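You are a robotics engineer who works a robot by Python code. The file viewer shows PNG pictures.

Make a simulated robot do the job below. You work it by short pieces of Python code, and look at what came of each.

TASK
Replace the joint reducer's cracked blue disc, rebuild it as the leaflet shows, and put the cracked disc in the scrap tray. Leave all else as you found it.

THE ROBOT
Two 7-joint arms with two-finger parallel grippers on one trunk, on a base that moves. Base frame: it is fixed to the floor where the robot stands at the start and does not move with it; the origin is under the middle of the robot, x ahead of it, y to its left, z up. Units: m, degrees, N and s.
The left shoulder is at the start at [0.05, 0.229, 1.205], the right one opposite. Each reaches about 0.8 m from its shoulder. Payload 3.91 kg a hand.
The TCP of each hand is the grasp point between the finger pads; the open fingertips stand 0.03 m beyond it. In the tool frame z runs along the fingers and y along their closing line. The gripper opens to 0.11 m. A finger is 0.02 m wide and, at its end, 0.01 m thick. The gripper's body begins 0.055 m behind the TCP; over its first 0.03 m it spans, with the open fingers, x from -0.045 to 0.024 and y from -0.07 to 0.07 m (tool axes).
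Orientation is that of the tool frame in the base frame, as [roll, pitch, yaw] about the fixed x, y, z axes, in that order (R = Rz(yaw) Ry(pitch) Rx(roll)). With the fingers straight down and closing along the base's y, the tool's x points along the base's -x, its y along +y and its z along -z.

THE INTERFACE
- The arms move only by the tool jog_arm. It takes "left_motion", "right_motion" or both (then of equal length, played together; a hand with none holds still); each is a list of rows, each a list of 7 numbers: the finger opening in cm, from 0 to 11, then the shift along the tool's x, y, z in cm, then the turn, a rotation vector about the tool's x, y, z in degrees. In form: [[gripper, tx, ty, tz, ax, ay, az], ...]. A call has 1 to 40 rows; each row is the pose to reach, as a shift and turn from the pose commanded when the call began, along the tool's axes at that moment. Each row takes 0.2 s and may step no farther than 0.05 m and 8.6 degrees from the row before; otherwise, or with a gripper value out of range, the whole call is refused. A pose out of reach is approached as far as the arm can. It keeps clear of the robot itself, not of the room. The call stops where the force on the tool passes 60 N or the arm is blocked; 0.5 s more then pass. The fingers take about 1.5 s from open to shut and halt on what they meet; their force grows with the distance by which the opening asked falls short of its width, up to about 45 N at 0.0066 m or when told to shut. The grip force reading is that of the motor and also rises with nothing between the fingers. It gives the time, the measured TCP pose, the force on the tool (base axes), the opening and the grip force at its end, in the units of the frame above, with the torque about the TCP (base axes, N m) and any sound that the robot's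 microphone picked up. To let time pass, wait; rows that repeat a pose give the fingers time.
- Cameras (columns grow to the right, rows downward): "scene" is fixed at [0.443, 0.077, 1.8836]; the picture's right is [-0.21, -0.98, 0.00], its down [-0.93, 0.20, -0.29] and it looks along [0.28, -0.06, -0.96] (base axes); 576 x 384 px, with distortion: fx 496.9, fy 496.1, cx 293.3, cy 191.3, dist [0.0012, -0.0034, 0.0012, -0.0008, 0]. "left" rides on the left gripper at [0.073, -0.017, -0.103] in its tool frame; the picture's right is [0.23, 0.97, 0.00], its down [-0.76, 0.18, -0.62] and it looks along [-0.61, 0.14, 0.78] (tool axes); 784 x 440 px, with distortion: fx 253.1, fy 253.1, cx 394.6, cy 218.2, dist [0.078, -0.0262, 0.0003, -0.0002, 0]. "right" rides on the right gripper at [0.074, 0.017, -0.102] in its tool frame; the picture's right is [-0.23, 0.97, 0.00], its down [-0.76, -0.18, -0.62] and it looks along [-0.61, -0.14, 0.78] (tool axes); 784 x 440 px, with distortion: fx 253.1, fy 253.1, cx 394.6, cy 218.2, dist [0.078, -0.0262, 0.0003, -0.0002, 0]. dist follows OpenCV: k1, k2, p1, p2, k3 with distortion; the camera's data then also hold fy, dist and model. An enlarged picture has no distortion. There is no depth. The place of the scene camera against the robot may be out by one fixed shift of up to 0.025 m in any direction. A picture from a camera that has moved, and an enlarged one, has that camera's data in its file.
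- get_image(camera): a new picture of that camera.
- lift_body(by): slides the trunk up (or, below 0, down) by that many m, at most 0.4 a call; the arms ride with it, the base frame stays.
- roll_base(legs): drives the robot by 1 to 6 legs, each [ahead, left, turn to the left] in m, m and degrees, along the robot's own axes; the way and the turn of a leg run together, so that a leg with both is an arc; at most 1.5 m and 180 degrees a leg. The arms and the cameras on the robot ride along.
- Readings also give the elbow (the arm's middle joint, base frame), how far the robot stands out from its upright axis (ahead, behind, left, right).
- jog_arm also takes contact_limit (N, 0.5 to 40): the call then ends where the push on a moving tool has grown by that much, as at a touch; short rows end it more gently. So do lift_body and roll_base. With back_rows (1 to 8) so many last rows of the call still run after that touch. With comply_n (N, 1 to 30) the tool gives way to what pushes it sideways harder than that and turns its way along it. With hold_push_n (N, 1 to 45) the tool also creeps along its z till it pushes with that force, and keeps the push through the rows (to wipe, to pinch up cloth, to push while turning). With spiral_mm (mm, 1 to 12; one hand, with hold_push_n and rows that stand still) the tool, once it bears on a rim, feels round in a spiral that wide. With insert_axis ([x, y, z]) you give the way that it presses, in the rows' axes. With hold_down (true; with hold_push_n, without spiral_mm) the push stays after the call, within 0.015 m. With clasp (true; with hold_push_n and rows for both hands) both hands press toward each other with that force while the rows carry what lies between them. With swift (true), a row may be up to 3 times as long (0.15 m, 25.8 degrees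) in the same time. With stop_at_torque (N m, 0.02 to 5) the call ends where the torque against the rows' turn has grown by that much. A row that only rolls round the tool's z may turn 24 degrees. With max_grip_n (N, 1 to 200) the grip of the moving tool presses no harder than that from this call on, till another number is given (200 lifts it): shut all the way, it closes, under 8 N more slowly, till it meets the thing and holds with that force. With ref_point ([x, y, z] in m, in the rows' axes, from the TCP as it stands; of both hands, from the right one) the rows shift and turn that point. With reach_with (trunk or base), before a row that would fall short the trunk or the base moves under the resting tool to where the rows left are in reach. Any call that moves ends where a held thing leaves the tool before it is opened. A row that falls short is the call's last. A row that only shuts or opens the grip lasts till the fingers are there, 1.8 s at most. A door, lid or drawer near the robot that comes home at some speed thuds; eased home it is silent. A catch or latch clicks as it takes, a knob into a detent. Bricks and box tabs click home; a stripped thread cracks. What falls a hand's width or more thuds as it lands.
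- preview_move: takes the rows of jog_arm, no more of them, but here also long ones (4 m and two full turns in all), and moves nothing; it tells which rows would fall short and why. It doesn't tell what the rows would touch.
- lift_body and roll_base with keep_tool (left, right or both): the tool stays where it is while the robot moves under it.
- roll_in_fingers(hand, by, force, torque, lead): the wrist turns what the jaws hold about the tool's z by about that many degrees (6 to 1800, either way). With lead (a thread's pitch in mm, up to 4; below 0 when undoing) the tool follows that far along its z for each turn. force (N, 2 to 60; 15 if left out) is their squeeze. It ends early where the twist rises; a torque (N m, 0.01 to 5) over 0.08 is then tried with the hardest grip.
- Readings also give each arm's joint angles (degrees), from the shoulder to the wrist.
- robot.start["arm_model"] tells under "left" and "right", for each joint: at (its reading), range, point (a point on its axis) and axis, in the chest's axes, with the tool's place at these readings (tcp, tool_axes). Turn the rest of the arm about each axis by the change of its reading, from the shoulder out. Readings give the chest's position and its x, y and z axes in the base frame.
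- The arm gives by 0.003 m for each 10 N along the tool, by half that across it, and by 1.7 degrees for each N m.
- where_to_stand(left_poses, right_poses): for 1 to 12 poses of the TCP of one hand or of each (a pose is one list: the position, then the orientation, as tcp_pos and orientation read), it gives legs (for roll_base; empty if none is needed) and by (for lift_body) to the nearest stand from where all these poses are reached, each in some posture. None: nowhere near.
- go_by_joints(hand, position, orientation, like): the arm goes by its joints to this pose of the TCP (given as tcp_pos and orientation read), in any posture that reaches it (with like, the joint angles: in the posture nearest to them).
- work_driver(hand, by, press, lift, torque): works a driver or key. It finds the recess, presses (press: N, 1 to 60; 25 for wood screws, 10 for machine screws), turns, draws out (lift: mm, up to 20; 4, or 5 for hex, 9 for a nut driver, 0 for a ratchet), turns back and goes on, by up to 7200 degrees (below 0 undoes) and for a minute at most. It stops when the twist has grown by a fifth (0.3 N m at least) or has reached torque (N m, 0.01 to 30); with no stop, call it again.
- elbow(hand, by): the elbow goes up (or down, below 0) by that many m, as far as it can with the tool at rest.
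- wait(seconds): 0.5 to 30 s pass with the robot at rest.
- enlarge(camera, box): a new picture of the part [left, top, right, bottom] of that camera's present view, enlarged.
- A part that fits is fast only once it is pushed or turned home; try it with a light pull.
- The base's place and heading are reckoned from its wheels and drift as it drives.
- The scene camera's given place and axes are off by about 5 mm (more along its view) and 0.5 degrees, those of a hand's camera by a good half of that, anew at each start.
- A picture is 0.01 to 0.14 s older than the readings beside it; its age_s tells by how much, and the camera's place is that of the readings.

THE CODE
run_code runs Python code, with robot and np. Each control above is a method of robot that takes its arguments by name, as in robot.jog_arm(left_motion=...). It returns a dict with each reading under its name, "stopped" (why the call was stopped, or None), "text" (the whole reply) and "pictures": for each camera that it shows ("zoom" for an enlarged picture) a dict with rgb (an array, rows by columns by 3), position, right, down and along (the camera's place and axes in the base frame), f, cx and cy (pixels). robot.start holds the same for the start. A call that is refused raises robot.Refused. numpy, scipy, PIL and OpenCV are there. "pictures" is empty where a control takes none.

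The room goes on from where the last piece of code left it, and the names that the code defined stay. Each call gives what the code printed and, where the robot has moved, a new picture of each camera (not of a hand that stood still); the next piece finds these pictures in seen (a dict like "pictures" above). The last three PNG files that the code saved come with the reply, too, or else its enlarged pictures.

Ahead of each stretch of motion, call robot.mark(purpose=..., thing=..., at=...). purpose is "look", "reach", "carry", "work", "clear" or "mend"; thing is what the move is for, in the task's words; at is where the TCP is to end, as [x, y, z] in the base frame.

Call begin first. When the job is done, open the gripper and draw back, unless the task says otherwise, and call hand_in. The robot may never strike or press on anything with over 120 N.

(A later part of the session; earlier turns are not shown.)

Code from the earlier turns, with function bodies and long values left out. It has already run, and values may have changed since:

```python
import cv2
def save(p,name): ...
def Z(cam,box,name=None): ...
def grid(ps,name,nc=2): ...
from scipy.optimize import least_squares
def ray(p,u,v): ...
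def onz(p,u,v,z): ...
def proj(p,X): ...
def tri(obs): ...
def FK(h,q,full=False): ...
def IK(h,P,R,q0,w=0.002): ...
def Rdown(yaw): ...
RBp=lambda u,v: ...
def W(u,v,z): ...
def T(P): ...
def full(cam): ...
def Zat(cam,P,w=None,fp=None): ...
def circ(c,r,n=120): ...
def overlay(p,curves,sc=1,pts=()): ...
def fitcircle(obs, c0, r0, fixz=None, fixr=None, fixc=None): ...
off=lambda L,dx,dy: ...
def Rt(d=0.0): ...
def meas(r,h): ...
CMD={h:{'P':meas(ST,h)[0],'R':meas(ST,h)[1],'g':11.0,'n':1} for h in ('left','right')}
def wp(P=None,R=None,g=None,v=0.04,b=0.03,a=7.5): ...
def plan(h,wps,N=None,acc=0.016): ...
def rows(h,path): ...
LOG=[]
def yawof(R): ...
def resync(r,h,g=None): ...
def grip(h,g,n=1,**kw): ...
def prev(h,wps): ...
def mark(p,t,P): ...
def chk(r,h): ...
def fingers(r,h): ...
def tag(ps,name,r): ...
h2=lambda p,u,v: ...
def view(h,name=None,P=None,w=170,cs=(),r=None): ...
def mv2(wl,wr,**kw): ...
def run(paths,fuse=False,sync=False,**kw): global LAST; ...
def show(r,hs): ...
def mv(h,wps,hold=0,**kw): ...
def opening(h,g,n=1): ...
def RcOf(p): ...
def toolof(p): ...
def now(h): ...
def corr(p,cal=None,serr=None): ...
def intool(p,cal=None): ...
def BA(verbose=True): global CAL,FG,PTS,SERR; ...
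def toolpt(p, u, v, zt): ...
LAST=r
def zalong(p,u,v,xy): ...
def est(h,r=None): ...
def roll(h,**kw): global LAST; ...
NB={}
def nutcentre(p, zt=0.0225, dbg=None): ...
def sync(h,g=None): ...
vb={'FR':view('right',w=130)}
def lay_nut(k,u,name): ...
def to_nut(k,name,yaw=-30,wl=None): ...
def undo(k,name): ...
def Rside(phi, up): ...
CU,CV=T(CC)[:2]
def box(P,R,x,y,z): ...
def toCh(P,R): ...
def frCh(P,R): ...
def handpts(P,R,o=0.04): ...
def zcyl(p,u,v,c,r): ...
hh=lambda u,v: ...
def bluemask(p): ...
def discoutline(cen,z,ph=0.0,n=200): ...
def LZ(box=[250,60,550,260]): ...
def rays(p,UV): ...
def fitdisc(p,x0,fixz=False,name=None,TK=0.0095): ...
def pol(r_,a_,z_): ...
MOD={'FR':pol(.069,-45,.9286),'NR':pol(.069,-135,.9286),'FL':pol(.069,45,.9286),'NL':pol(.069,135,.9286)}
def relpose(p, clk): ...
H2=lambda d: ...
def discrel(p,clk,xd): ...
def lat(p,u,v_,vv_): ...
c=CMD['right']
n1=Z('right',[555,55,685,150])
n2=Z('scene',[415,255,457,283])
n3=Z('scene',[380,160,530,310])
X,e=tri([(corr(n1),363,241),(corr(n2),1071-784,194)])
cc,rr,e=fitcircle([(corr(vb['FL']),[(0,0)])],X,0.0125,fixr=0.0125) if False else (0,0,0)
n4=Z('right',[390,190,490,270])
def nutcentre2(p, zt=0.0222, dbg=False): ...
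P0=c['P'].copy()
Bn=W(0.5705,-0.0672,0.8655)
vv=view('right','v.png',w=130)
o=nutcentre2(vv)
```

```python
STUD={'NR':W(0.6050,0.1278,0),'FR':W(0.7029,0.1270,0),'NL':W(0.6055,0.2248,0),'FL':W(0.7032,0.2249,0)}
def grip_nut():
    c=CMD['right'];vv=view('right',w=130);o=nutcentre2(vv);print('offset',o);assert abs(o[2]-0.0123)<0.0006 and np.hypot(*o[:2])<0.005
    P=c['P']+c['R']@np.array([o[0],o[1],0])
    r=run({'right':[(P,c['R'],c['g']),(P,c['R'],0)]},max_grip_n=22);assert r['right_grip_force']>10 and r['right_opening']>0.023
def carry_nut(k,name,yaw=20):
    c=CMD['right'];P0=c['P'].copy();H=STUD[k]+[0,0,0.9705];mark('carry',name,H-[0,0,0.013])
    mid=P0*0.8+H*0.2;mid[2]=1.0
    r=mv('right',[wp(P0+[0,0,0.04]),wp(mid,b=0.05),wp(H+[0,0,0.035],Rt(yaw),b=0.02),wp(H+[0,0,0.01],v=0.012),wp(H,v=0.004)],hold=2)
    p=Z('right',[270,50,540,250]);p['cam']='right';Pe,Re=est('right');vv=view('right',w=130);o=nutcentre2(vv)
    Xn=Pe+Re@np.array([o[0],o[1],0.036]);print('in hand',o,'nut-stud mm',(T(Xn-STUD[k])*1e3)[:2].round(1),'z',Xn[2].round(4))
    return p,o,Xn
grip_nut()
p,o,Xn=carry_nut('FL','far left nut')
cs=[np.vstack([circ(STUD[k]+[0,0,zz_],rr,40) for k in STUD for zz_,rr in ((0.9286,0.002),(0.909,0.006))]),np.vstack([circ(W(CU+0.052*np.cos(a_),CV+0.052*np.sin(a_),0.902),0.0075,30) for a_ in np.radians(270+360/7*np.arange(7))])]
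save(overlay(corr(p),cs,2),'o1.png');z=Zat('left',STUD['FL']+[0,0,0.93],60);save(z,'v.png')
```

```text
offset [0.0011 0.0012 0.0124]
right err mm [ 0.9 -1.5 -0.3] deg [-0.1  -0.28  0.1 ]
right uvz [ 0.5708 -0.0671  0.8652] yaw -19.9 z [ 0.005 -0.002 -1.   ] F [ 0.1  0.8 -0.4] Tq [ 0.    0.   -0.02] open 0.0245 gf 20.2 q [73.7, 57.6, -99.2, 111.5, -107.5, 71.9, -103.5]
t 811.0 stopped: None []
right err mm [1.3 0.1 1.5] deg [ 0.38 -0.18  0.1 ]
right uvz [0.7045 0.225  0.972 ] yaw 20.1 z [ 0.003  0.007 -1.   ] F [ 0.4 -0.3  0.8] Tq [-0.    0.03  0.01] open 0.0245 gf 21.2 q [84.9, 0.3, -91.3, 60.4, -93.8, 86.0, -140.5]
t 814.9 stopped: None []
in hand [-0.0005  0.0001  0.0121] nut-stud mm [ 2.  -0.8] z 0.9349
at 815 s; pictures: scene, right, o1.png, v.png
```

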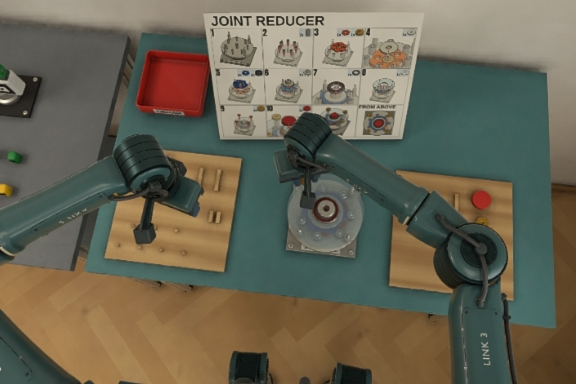

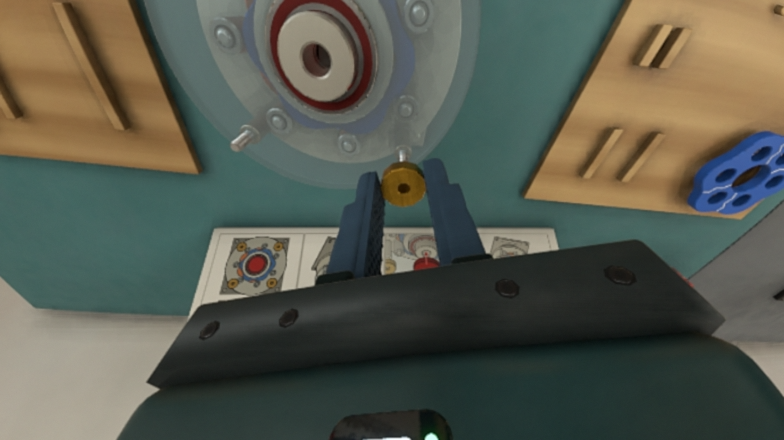

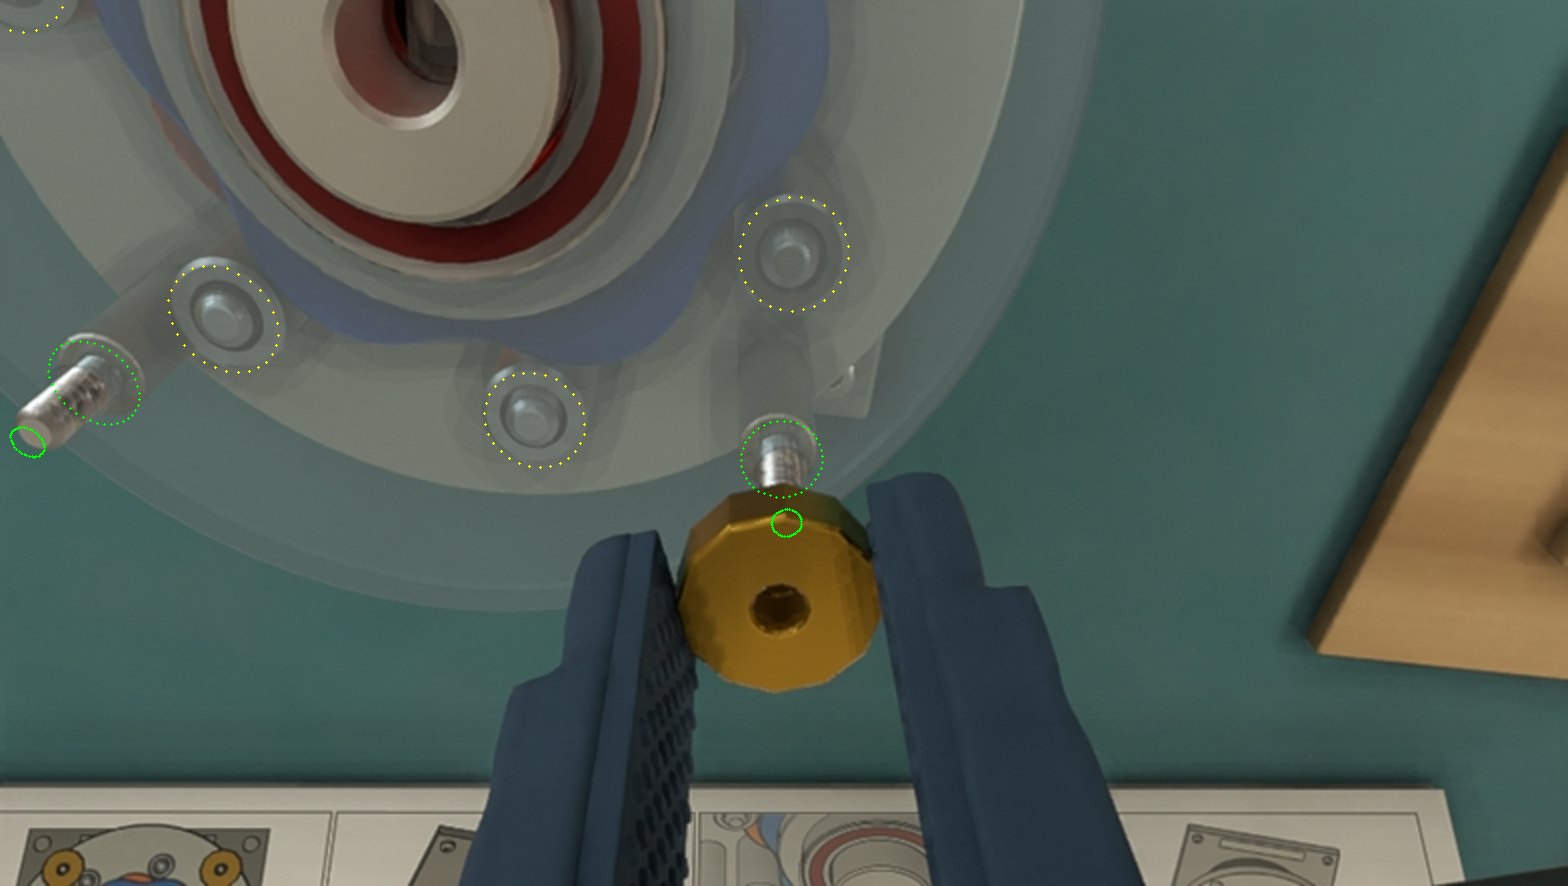

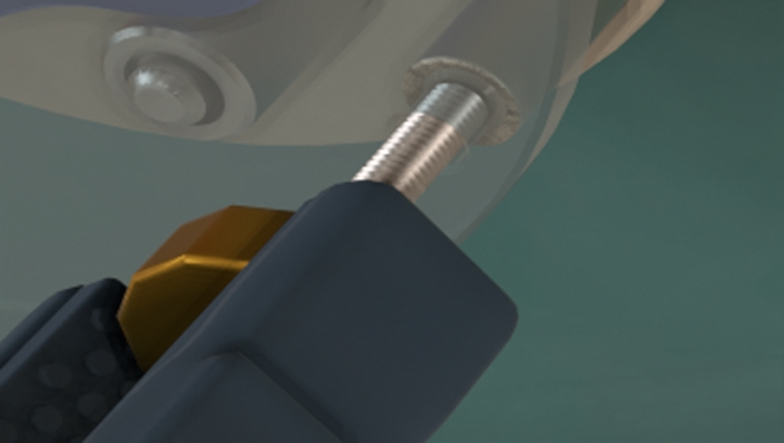

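```python
for k in ('FR','NR','FL','NL'): MOD[k+'s']=np.r_[MOD[k][:2],0.909]
def nut_vs_stud(p,clk,k,o):
    P,R,e=relpose(p,clk);X=P+R@np.array([o[0],o[1],0.036]);d=X-MOD[k];print('tool',P,'res %.1f'%e,'nut-stud mm',(d*1e3).round(1));return d
d=nut_vs_stud(p,H2(dict(FR=(34,436),p4=(221,318),p5=(533,419),p6=(790,258),FLs=(779,451),FRs=(97,375))),'FL',o)
def set_nut(d):
    c=CMD['right'];P=c['P']-W(d[0],d[1],0.002)
    r=mv('right',[wp(P,v=0.002,b=0),wp(np.r_[P[:2],0.951],v=0.002)],contact_limit=3);print(T(est('right')[0]));return r
d=np.array([(d[0]+0.002)/2,(d[1]-0.0008)/2]);print(d)
r=set_nut(d)
vv=view('right',w=130);z=Zat('left',STUD['FL']+[0,0,0.925],60);grid([vv,z],'v.png');print(nutcentre2(vv))
```

```text
tool [0.0507 0.0475 0.9719] res 2.0 nut-stud mm [ 2.4 -0.8  7.3]
[ 0.0022 -0.0008]
right cmd after stop [0.701  0.2257 0.9619]
right err mm [-0.1 -1.1  0. ] deg [ 0.38 -0.18  0.1 ]
right uvz [0.7009 0.2246 0.9619] yaw 20.1 z [ 0.003  0.007 -1.   ] F [ 0.5  0.2 -0.1] Tq [-0.03 -0.    0.  ] open 0.0245 gf 20.7 q [84.1, 0.5, -91.8, 61.1, -94.3, 85.2, -139.9]
t 816.8 stopped: stopped in row 7 (right hand): the force on the tool changed by as much as was asked; the commanded pose now lies on the row's line, as far along as the tool got []
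[0.7017 0.2236 0.9629]
[-0.0004  0.0001  0.0121]
at 817 s; pictures: scene, right, v.png
```

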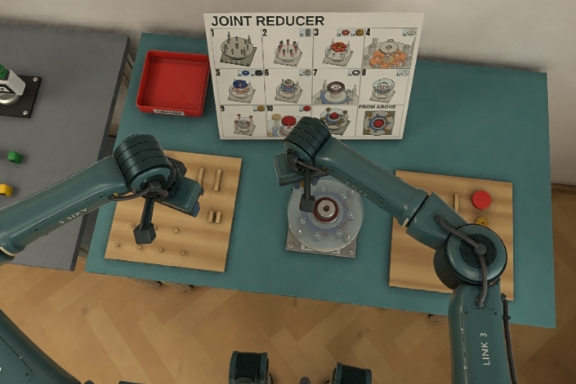

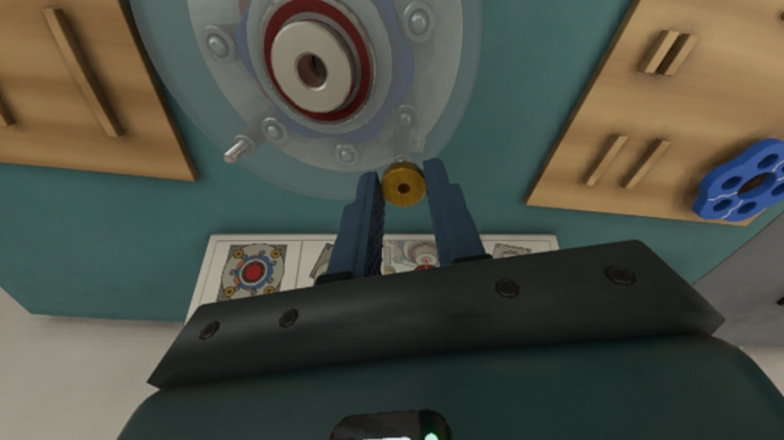

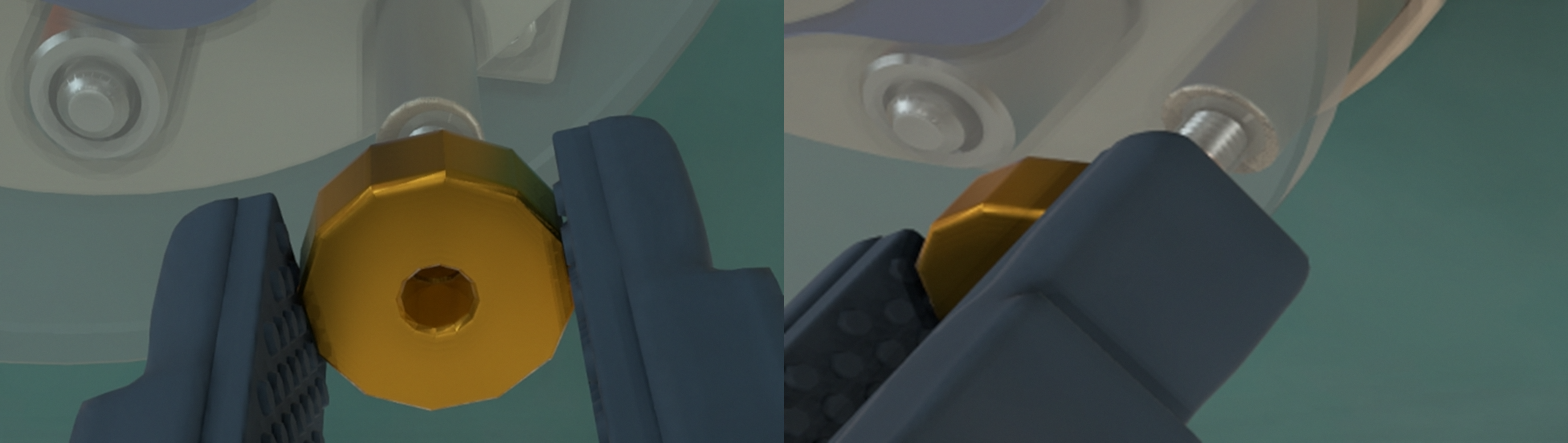

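```python
p=Z('right',[210,60,480,230]);p['cam']='right';save(overlay(p,[],2),'o1.png');print(LAST['text'])
```

```text
t: 816.8
left_tcp_pos: [0.7104, 0.219, 1.0691]
left_orientation: [180.0, 0.0, 145.9]
left_contact_force: [-0.3, 0.2, 0.6]
left_wrist_torque: [0.04, -0.01, -0.02]
left_opening: 0.0522
left_grip_force: 0.1
left_joint angles: [105.5, 58.5, -99.8, 112.6, -81.2, 90.1, -141.0]
left_elbow: [0.604, 0.4989, 1.2536]
right_tcp_pos: [0.7358, -0.0158, 0.9619]
right_orientation: [179.7, 0.3, -178.9]
right_contact_force: [0.5, 0.0, -0.1]
right_wrist_torque: [-0.03, 0.01, 0.0]
right_opening: 0.0245
right_grip_force: 20.7
right_joint angles: [84.1, 0.5, -91.8, 61.1, -94.3, 85.2, -139.9]
right_elbow: [0.4952, -0.1984, 1.1786]
right joints allow a turn about the tool's z of: [310.0, -30.0]
trunk travel left (down, up): [-0.43, 0.073]
robot x, y, heading: [0.2283, 0.1226, -19.8]
stands out: [0.57, 0.295, 0.548, 0.295]
chest position: [0.2314, 0.1198, 1.2097]
chest axes: [[0.9415, -0.337, -0.0002], [0.337, 0.9415, 0.0], [0.0001, -0.0001, 1.0]]
stopped in row 7 (right hand): the force on the tool changed by as much as was asked; the commanded pose now lies on the row's line, as far along as the tool got
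at 817 s; pictures: o1.png
```

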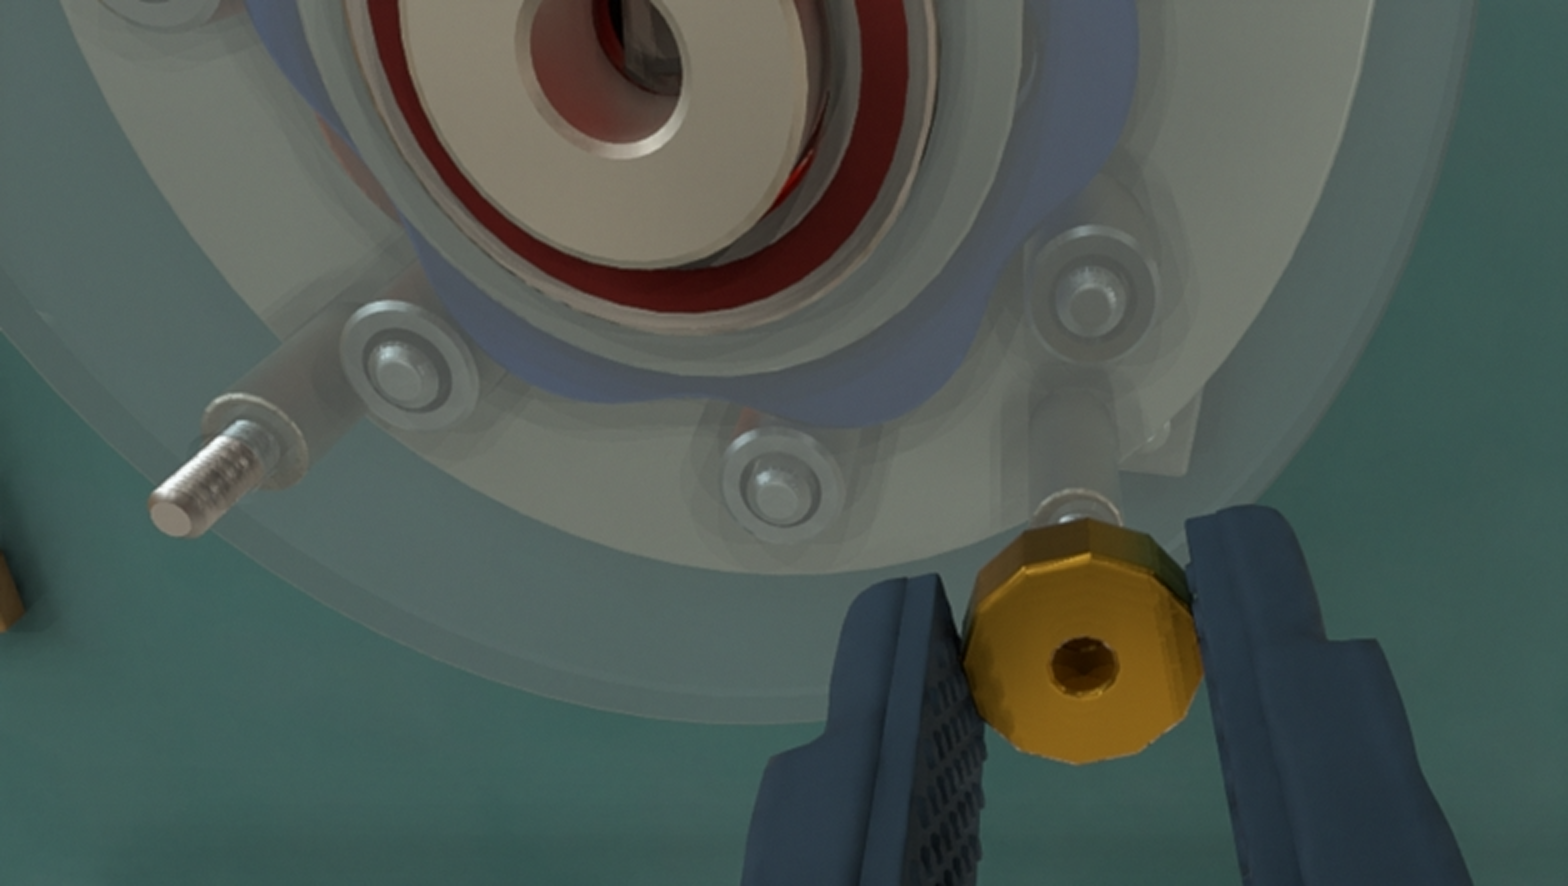

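```python
d=nut_vs_stud(p,H2(dict(FR=(171,519),p4=(397,376),p5=(777,495),p6=(1091,305),FRs=(255,442))),'FL',o)
P_,R_,e_=relpose(p,H2(dict(FR=(171,519),p4=(397,376),p5=(777,495),p6=(1091,305),FRs=(255,442))))
sh=R_.T@(MOD['FLs']-P_);print('shoulder in tool',sh,proj(intool(p),sh)*2,proj(intool(p),R_.T@(circ(MOD['FLs'],0.006,9)-P_).T).T if False else '')
ring=np.array([R_.T@(X-P_) for X in circ(MOD['FLs'],0.0065,40)]);nutc=circ([o[0],o[1],0.0222],0.0125,40)
save(overlay(intool(p),[ring,nutc],2),'o1.png')
```

```text
tool [0.0473 0.048  0.9641] res 1.7 nut-stud mm [-1.1 -0.3 -0.5]
shoulder in tool [-0.0015 -0.      0.0551] [[1076.2277  530.882 ]]
at 817 s; pictures: o1.png
```

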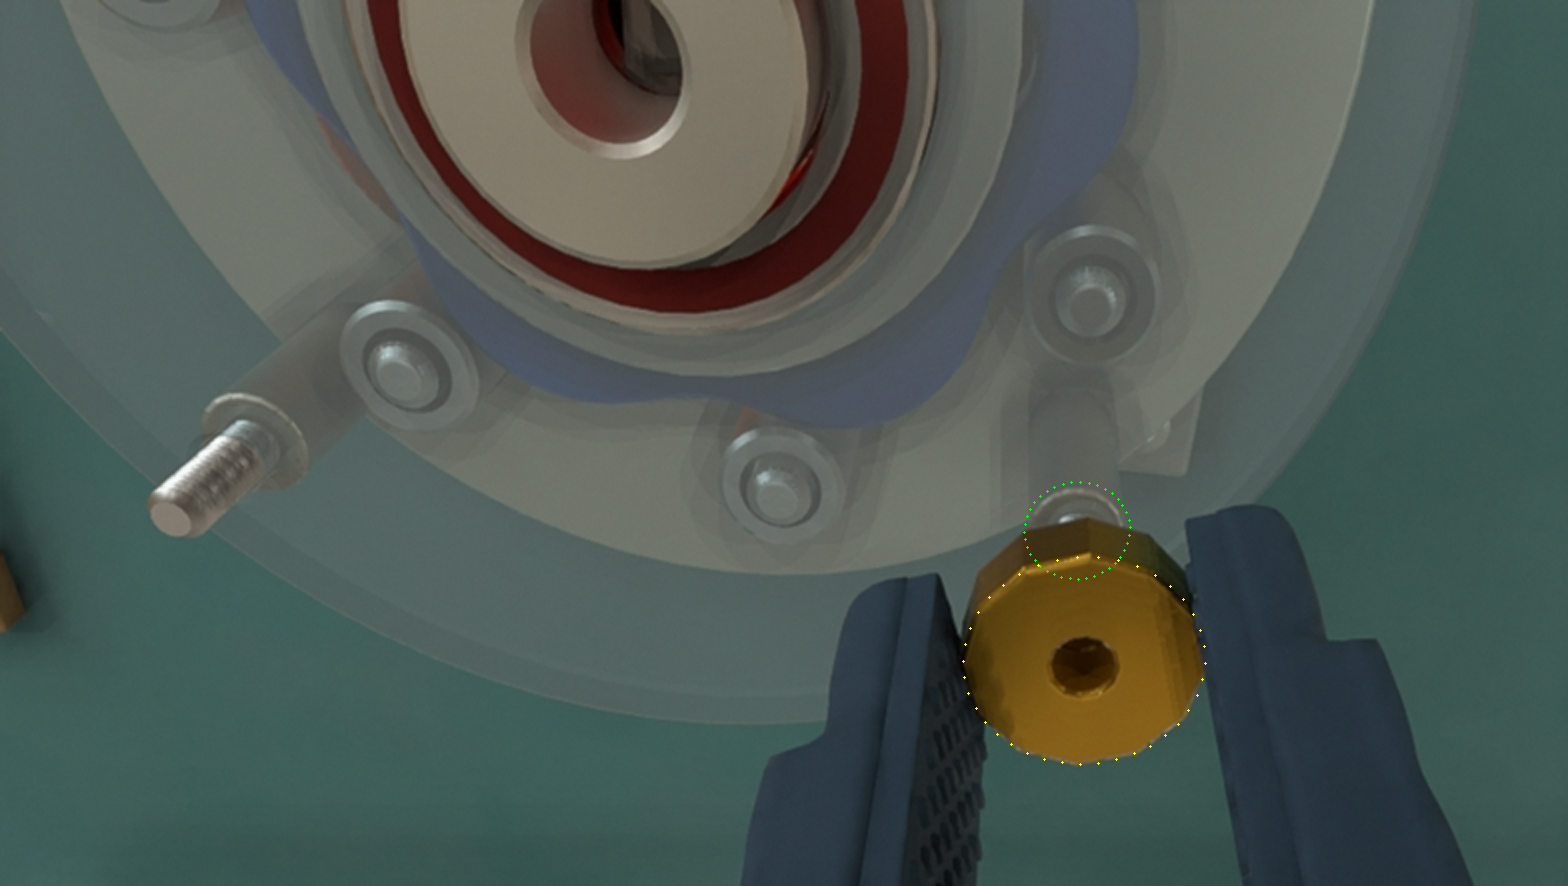

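```python
P=c['P']+W(0.0011,0.0003,0.0)
r=mv('right',[wp(P,v=0.002,b=0),wp(np.r_[P[:2],0.951],v=0.0015)],contact_limit=5);print(T(est('right')[0]))
vv=view('right',w=130);z=Zat('left',STUD['FL']+[0,0,0.925],60);grid([vv,z],'v.png');print(nutcentre2(vv))
```

```text
right cmd after stop [0.7021 0.226  0.957 ]
right err mm [ 0.4 -1.7  0. ] deg [ 0.38 -0.18  0.1 ]
right uvz [0.7025 0.2243 0.957 ] yaw 20.1 z [ 0.003  0.007 -1.   ] F [-0.1 -0.8  0.4] Tq [0.01 0.   0.03] open 0.0245 gf 20.6 q [83.6, 0.2, -92.1, 60.5, -94.5, 84.7, -140.2]
t 819.1 stopped: stopped in row 8 (right hand): the force on the tool changed by as much as was asked; the commanded pose now lies on the row's line, as far along as the tool got []
[0.7025 0.2242 0.9568]
[-0.0002  0.0001  0.0121]
at 819 s; pictures: scene, right, v.png
```

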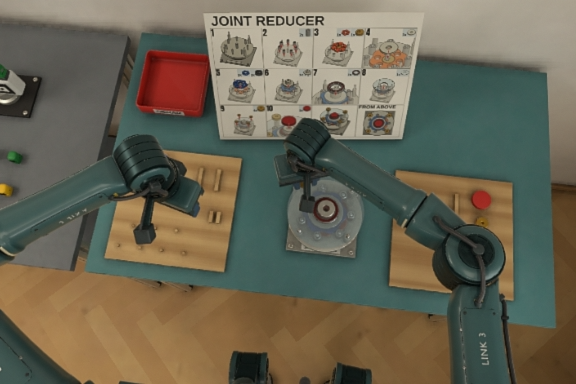

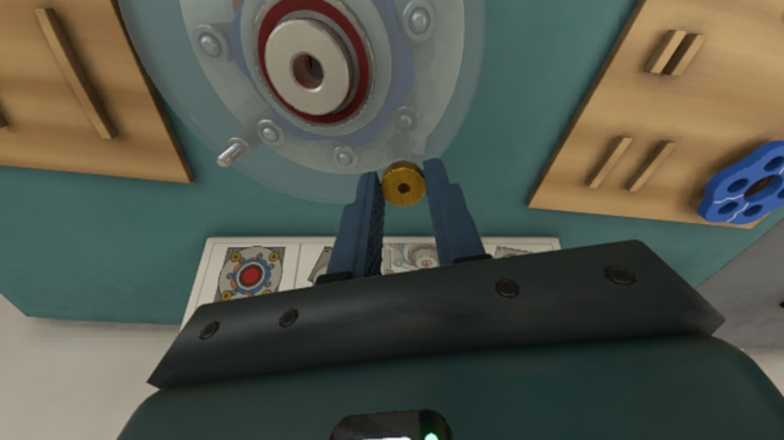

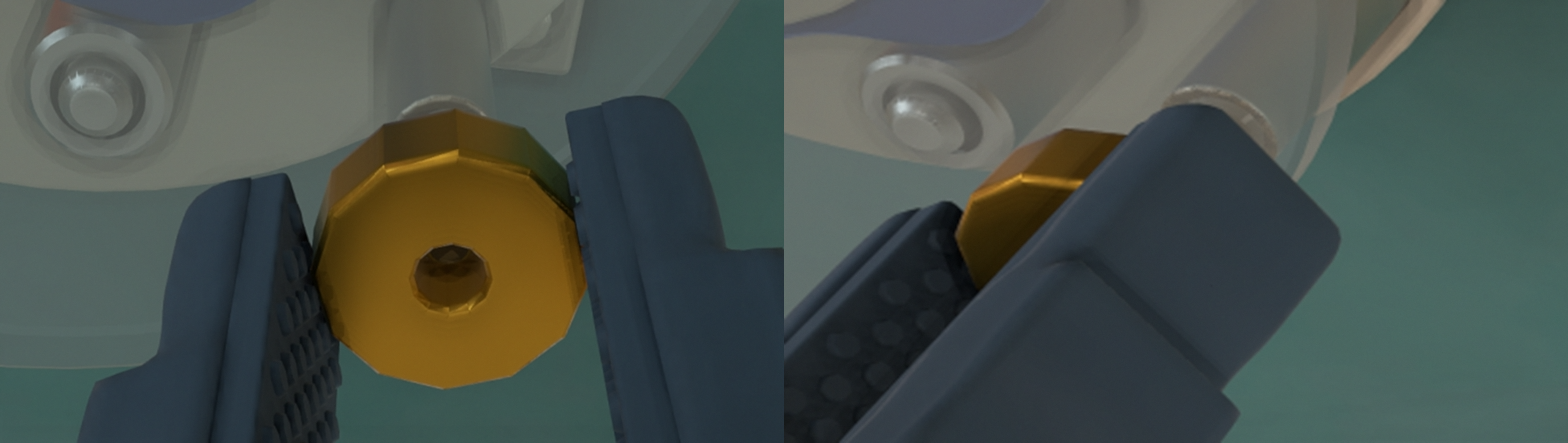

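```python
mark('work','far left nut',STUD['FL']+[0,0,0.952])
r=roll('right',by=1800,force=20,torque=0.3,lead=1.0)
vv=view('right',w=130);z=Zat('left',STUD['FL']+[0,0,0.925],60);grid([vv,z],'v.png');print(nutcentre2(vv))
```

```text
right uvz [0.7024 0.224  0.9534] yaw 89.6 z [ 0.005 -0.012 -1.   ] F [-0.1 -0.7 -0.5] Tq [ 0.02 -0.03 -0.02] open 0.0387 gf 0.1 q [81.9, -0.6, -90.1, 59.3, -97.5, 86.3, 149.9]
t 877.9 stopped: None ['fingers rolled: 1190.0', 'strokes: 7']
right sync [0.7032 0.2248 0.9527] 89.5 [ 0.0057 -0.0126 -0.9999] g 3.8699999999999997
[-0.0002 -0.      0.0124]
at 878 s; pictures: scene, right, v.png
```

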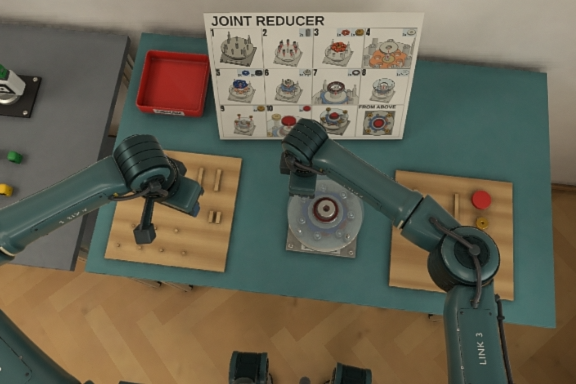

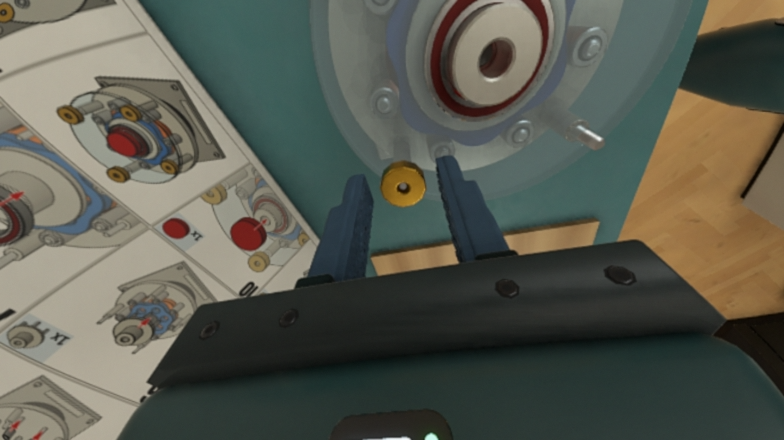

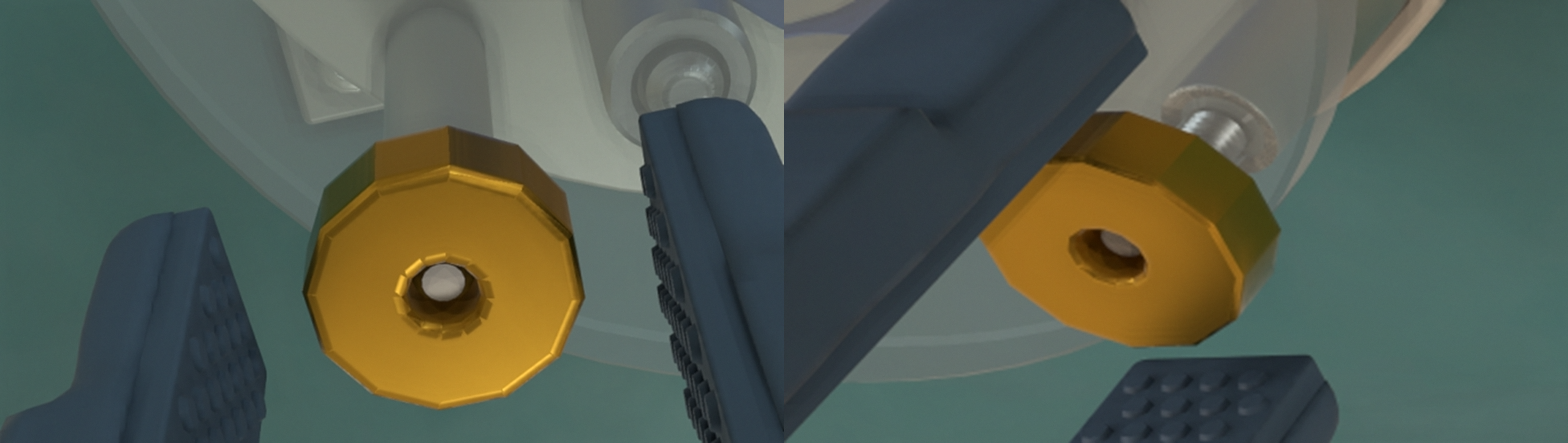

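```python
r=roll('right',by=900,force=20,torque=0.3,lead=1.0)
vv=view('right',w=130);z=Zat('left',STUD['FL']+[0,0,0.925],60);grid([vv,z],'v.png');print(nutcentre2(vv))
```

```text
right uvz [0.703  0.2252 0.9507] yaw 89.5 z [-0.004 -0.014 -1.   ] F [ 0.2 -0.5 -0.1] Tq [-0.    0.01 -0.03] open 0.0389 gf 0.1 q [82.7, -1.1, -91.9, 58.3, -95.5, 85.5, 149.6]
t 942.0 stopped: None ['fingers rolled: 900.0', 'strokes: 7']
right sync [0.7036 0.2251 0.9506] 89.5 [-0.0032 -0.0143 -0.9999] g 3.8899999999999997
[-0.0007 -0.0001  0.0125]
at 942 s; pictures: scene, v.png
```

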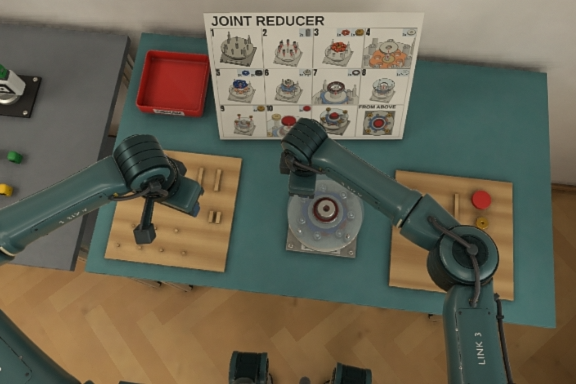

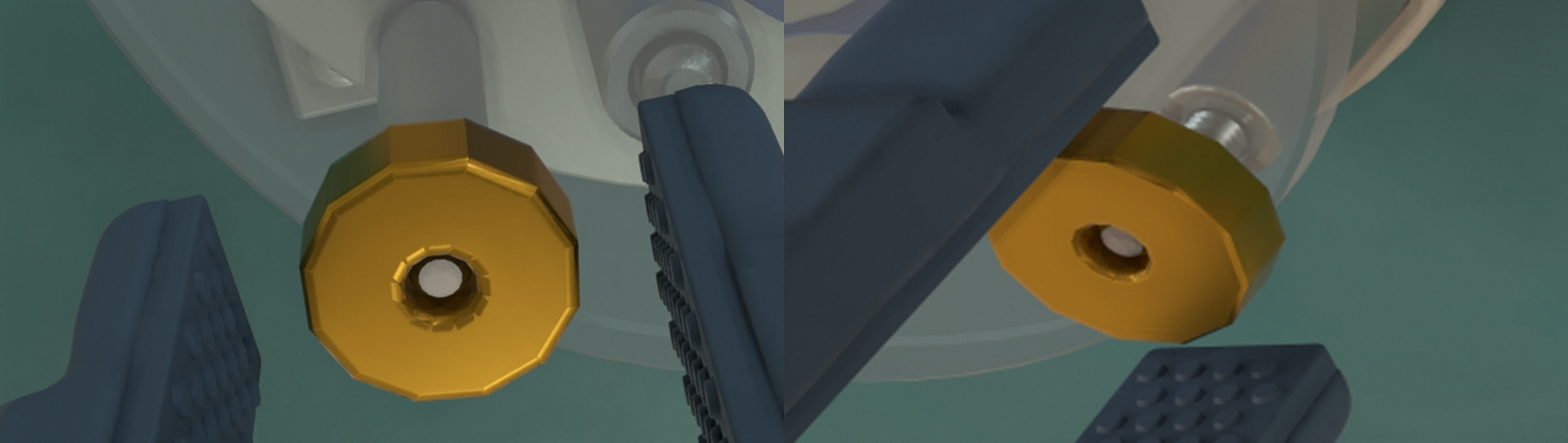

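```python
c=CMD['right'];o=nutcentre2(vv,0.021);P=c['P']+c['R']@np.array([o[0],o[1],0])+[0,0,0.0012]
r=mv('right',[wp(P,Rt(134.5),a=8.3)])
r=run({'right':opening('right',0)},max_grip_n=45)
va=view('right',w=130)
path=[(P,Rt(134.5-3*i),0) for i in range(1,13)]
r=run({'right':path},stop_at_torque=0.25)
vv=view('right',w=130);grid([va,vv],'v.png');print(r['text'].split('\n')[-2:])
```

```text
right err mm [ 1.5 -0.2 -1.6] deg [-0.21 -0.21 -0.1 ]
right uvz [0.7051 0.2249 0.9502] yaw 134.4 z [ 0.004 -0.004 -1.   ] F [-0.   0.1  0. ] Tq [ 0.01 -0.01  0.  ] open 0.0389 gf 0.0 q [83.2, -0.8, -92.7, 58.7, -94.8, 84.5, 104.9]
t 944.1 stopped: None []
right err mm [ 0.4 -1.3 -0.9] deg [-0.42  0.   -0.2 ]
right uvz [0.704  0.2238 0.9509] yaw 134.3 z [-0.    -0.007 -1.   ] F [-1.4 -1.4  0.3] Tq [-0.06  0.03  0.03] open 0.0246 gf 44.9 q [83.2, -0.7, -92.7, 58.8, -94.8, 84.6, 104.9]
t 944.8 stopped: None []
right cmd after stop [0.7036 0.2251 0.9518]
right err mm [ 0.4 -1.2 -0.9] deg [-0.42  0.02  1.9 ]
right uvz [0.704  0.2239 0.9509] yaw 133.4 z [-0.    -0.007 -1.   ] F [-0.9  0.2 -1. ] Tq [-0.05  0.1  -0.08] open 0.0242 gf 44.8 q [83.2, -0.5, -92.6, 59.0, -94.7, 84.5, 105.7]
t 945.6 stopped: stopped in row 2 (right hand): the torque grew by the amount asked; the commanded pose is now the measured one []
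['chest axes: [[0.9415, -0.3369, 0.0], [0.3369, 0.9415, 0.0], [0.0, 0.0, 1.0]]', 'stopped in row 2 (right hand): the torque grew by the amount asked; the commanded pose is now the measured one']
at 946 s; pictures: scene, right, v.png
```

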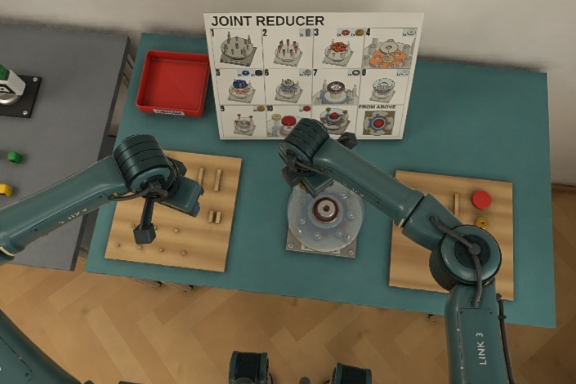

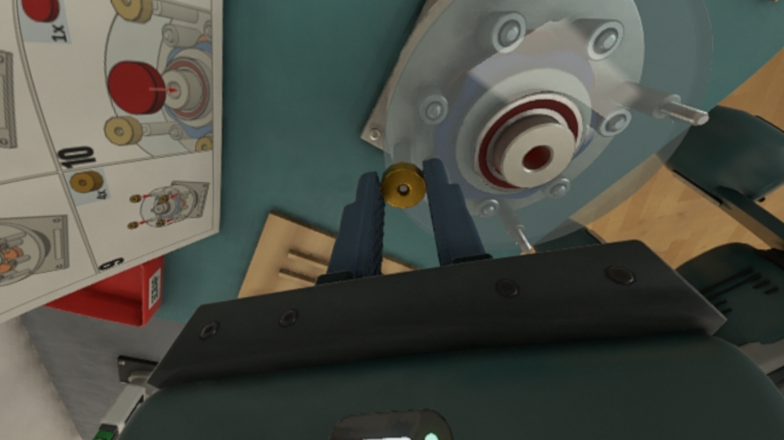

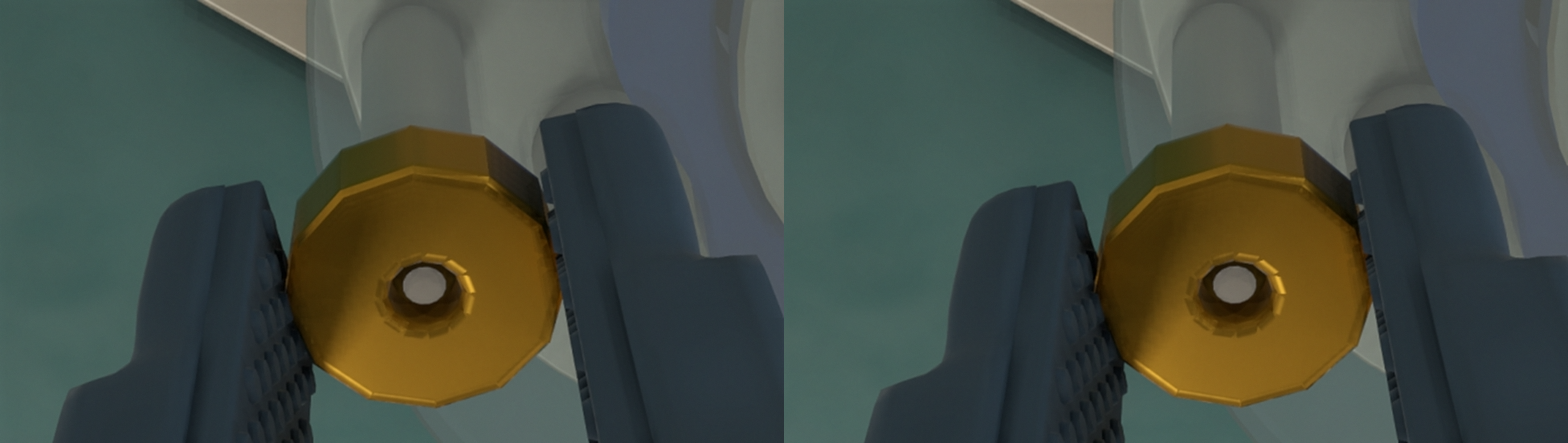

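```python
def unwrapped_yaw():
    c=CMD['right'];y=yawof(c['R']);q7=LAST['right_joint angles'][6]
    return min((y+360*k for k in (-1,0,1)),key=lambda v_:abs(v_+q7+110))
def fetch(B,name,g=4.0):
    c=CMD['right'];P0=c['P'].copy();y0=unwrapped_yaw();print('yaw from',y0)
    if c['g']<3: mark('clear','nut',P0+[0,0,0.04]);run({'right':opening('right',4.0)})
    mark('reach',name,B);Y=lambda t:Rt(y0+(-20-y0)*t)
    m1=P0*0.55+B*0.45;m1[2]=1.0
    w=[wp(P0+[0,0,0.018],Y(0.0),v=0.015,b=0.005),wp(np.r_[P0[:2],1.0],Y(0.1),a=8.4,g=g),wp(m1,Y(0.5),b=0.05,a=8.4),wp(B+[0,0,0.075],Y(0.95),b=0.03,a=8.4),wp(B+[0,0,0.025],Rt(-20),v=0.025,a=8.4)]
    r=mv('right',w,hold=1)
    vv=view('right',w=130,P=B-[0,0,0.022]);return vv
sync('right',g=0)
NBe={k:NB[k]+W(0,0.001,0.0003) for k in NB}
vv=fetch(NBe['NL'],'nut');Pe,Re=est('right');o=nutcentre2(vv,Pe[2]-0.8432);print(o,T(Pe));save(vv,'v.png')
```

```text
right sync [0.704  0.224  0.9508] 133.4 [ 0.0005 -0.0057 -1.    ] g 0
yaw from -226.59556822000047
right err mm [-0.  -0.2  0.2] deg [-0.03  0.11 -0.  ]
right uvz [0.704  0.2238 0.951 ] yaw 133.4 z [-0.001 -0.006 -1.   ] F [ 0.3 -0.5  0.9] Tq [-0.01  0.02 -0.01] open 0.0403 gf 0.1 q [83.2, -0.5, -92.6, 59.0, -94.7, 84.5, 105.7]
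t 946.2 stopped: None []
right err mm [-0.2  0.7  0.8] deg [-0.22 -0.03  0.2 ]
right uvz [ 0.5978 -0.1633  0.8905] yaw -19.8 z [ 0.    -0.004 -1.   ] F [-0.3 -0.2  0.3] Tq [0.02 0.01 0.  ] open 0.0403 gf 0.1 q [77.4, 66.7, -98.2, 102.6, -99.7, 71.9, -123.0]
t 952.4 stopped: None []
[-0.0005  0.0001  0.0123] [ 0.5977 -0.163   0.8903]
at 952 s; pictures: scene, right, v.png
```

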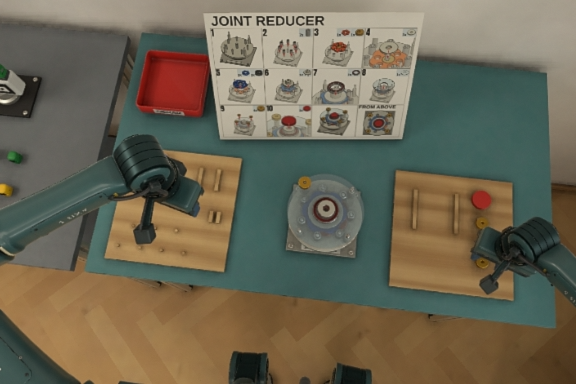

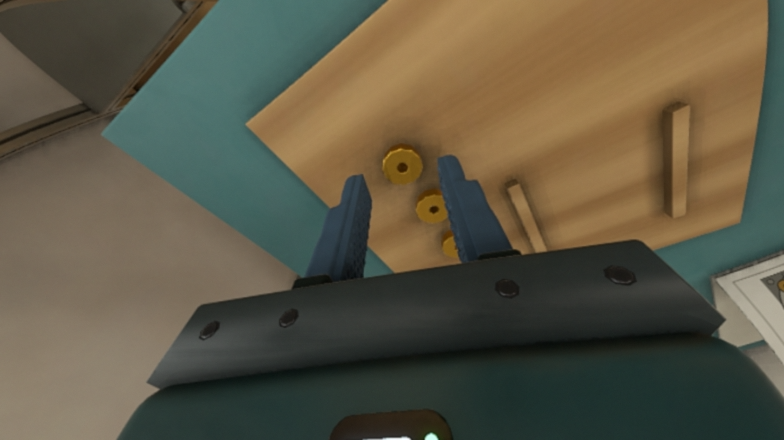

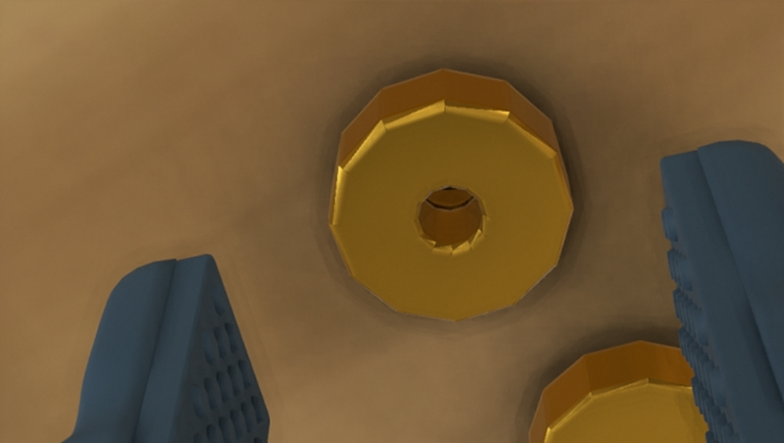

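```python
def take_nut(o,Pe):
    c=CMD['right'];P=c['P']+c['R']@np.array([o[0],o[1],0])+[0,0,0.8654-Pe[2]]
    mv('right',[wp(P+[0,0,0.008],v=0.012),wp(P,v=0.005)])
    r=run({'right':opening('right',0)},max_grip_n=22);assert r['right_grip_force']>10 and r['right_opening']>0.023
def carry_nut(k,name,yaw=20):
    c=CMD['right'];P0=c['P'].copy();H=STUD[k]+[0,0,0.9690];mark('carry',name,H-[0,0,0.012])
    mid=P0*0.8+H*0.2;mid[2]=1.0
    r=mv('right',[wp(P0+[0,0,0.04]),wp(mid,b=0.05),wp(H+[0,0,0.035],Rt(yaw),b=0.02),wp(H+[0,0,0.01],v=0.012),wp(H,v=0.004)],hold=2)
    Pe,Re=est('right');vv=view('right',w=130);o=nutcentre2(vv)
    Xn=Pe+Re@np.array([o[0],o[1],0.036]);print('in hand',o,'nut-stud mm',(T(Xn-STUD[k])*1e3)[:2].round(1),'z',Xn[2].round(4))
    return o,T(Xn-STUD[k])
def redview():
    fp=full('right');fp['cam']='right';uv=proj(corr(fp),np.array([W(CU+m[0],CV+m[1],m[2]) for m in MOD.values()]))
    uv=uv[(uv[:,1]>0)&(uv[:,1]<255)&(uv[:,0]>0)&(uv[:,0]<784)];lo=np.maximum(uv.min(0)-18,0);hi=np.minimum(uv.max(0)+18,[784,440])
    p=Z('right',[float(lo[0]),float(lo[1]),float(hi[0]),float(hi[1])]);p['cam']='right'
    pts={k:W(CU+m[0],CV+m[1],m[2]) for k,m in MOD.items()};im=overlay(corr(p),[],2)['rgb']
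    for k,X in pts.items():
        a_,b_=proj(corr(p),X)[0]*2
        if 0<a_<1568 and 0<b_<886: cv2.putText(im,k,(int(a_)+30,int(b_)-30),cv2.FONT_HERSHEY_SIMPLEX,0.5,(0,255,0),1);print(k,int(a_),int(b_),end='; ')
    save({'rgb':im},'o1.png');return p
take_nut(o,Pe)
o,de=carry_nut('NR','near right nut');p=redview()
```

```text
right err mm [ 1.3  0.5 -0.4] deg [-0.32  0.01  0.1 ]
right uvz [ 0.5998 -0.1637  0.8644] yaw -19.9 z [-0.    -0.006 -1.   ] F [0.7 1.1 0.1] Tq [0.04 0.01 0.03] open 0.0403 gf 0.1 q [74.5, 64.8, -99.0, 99.9, -101.3, 68.7, -123.0]
t 953.6 stopped: None []
right err mm [ 1.8  1.4 -0.1] deg [-0.32  0.01  0.1 ]
right uvz [ 0.6003 -0.1627  0.8647] yaw -19.9 z [-0.    -0.006 -1.   ] F [-0.2 -0.5 -0.1] Tq [-0.   -0.02 -0.01] open 0.0247 gf 18.9 q [74.5, 64.7, -99.0, 100.0, -101.3, 68.7, -122.8]
t 954.8 stopped: None []
right err mm [-0.2 -0.6  0.7] deg [-0.26  0.12 -0.2 ]
right uvz [0.6048 0.1272 0.9697] yaw 19.8 z [-0.002 -0.004 -1.   ] F [ 0.8  0.5 -0.2] Tq [-0.03 -0.01 -0.01] open 0.0247 gf 18.7 q [85.5, 24.9, -94.1, 101.1, -95.1, 85.1, -124.0]
t 958.5 stopped: None []
in hand [0.0009 0.0001 0.0121] nut-stud mm [-0.9 -0.5] z 0.9335
NR 302 218; NL 1360 329; p2 215 499; p4 334 762; p5 645 841; p6 973 713; p3 1121 419; p1 899 152; p7 447 197; FRs 202 818; NRs 298 122; FLs 925 876; NLs 1264 227;
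at 959 s; pictures: scene, right, o1.png
```

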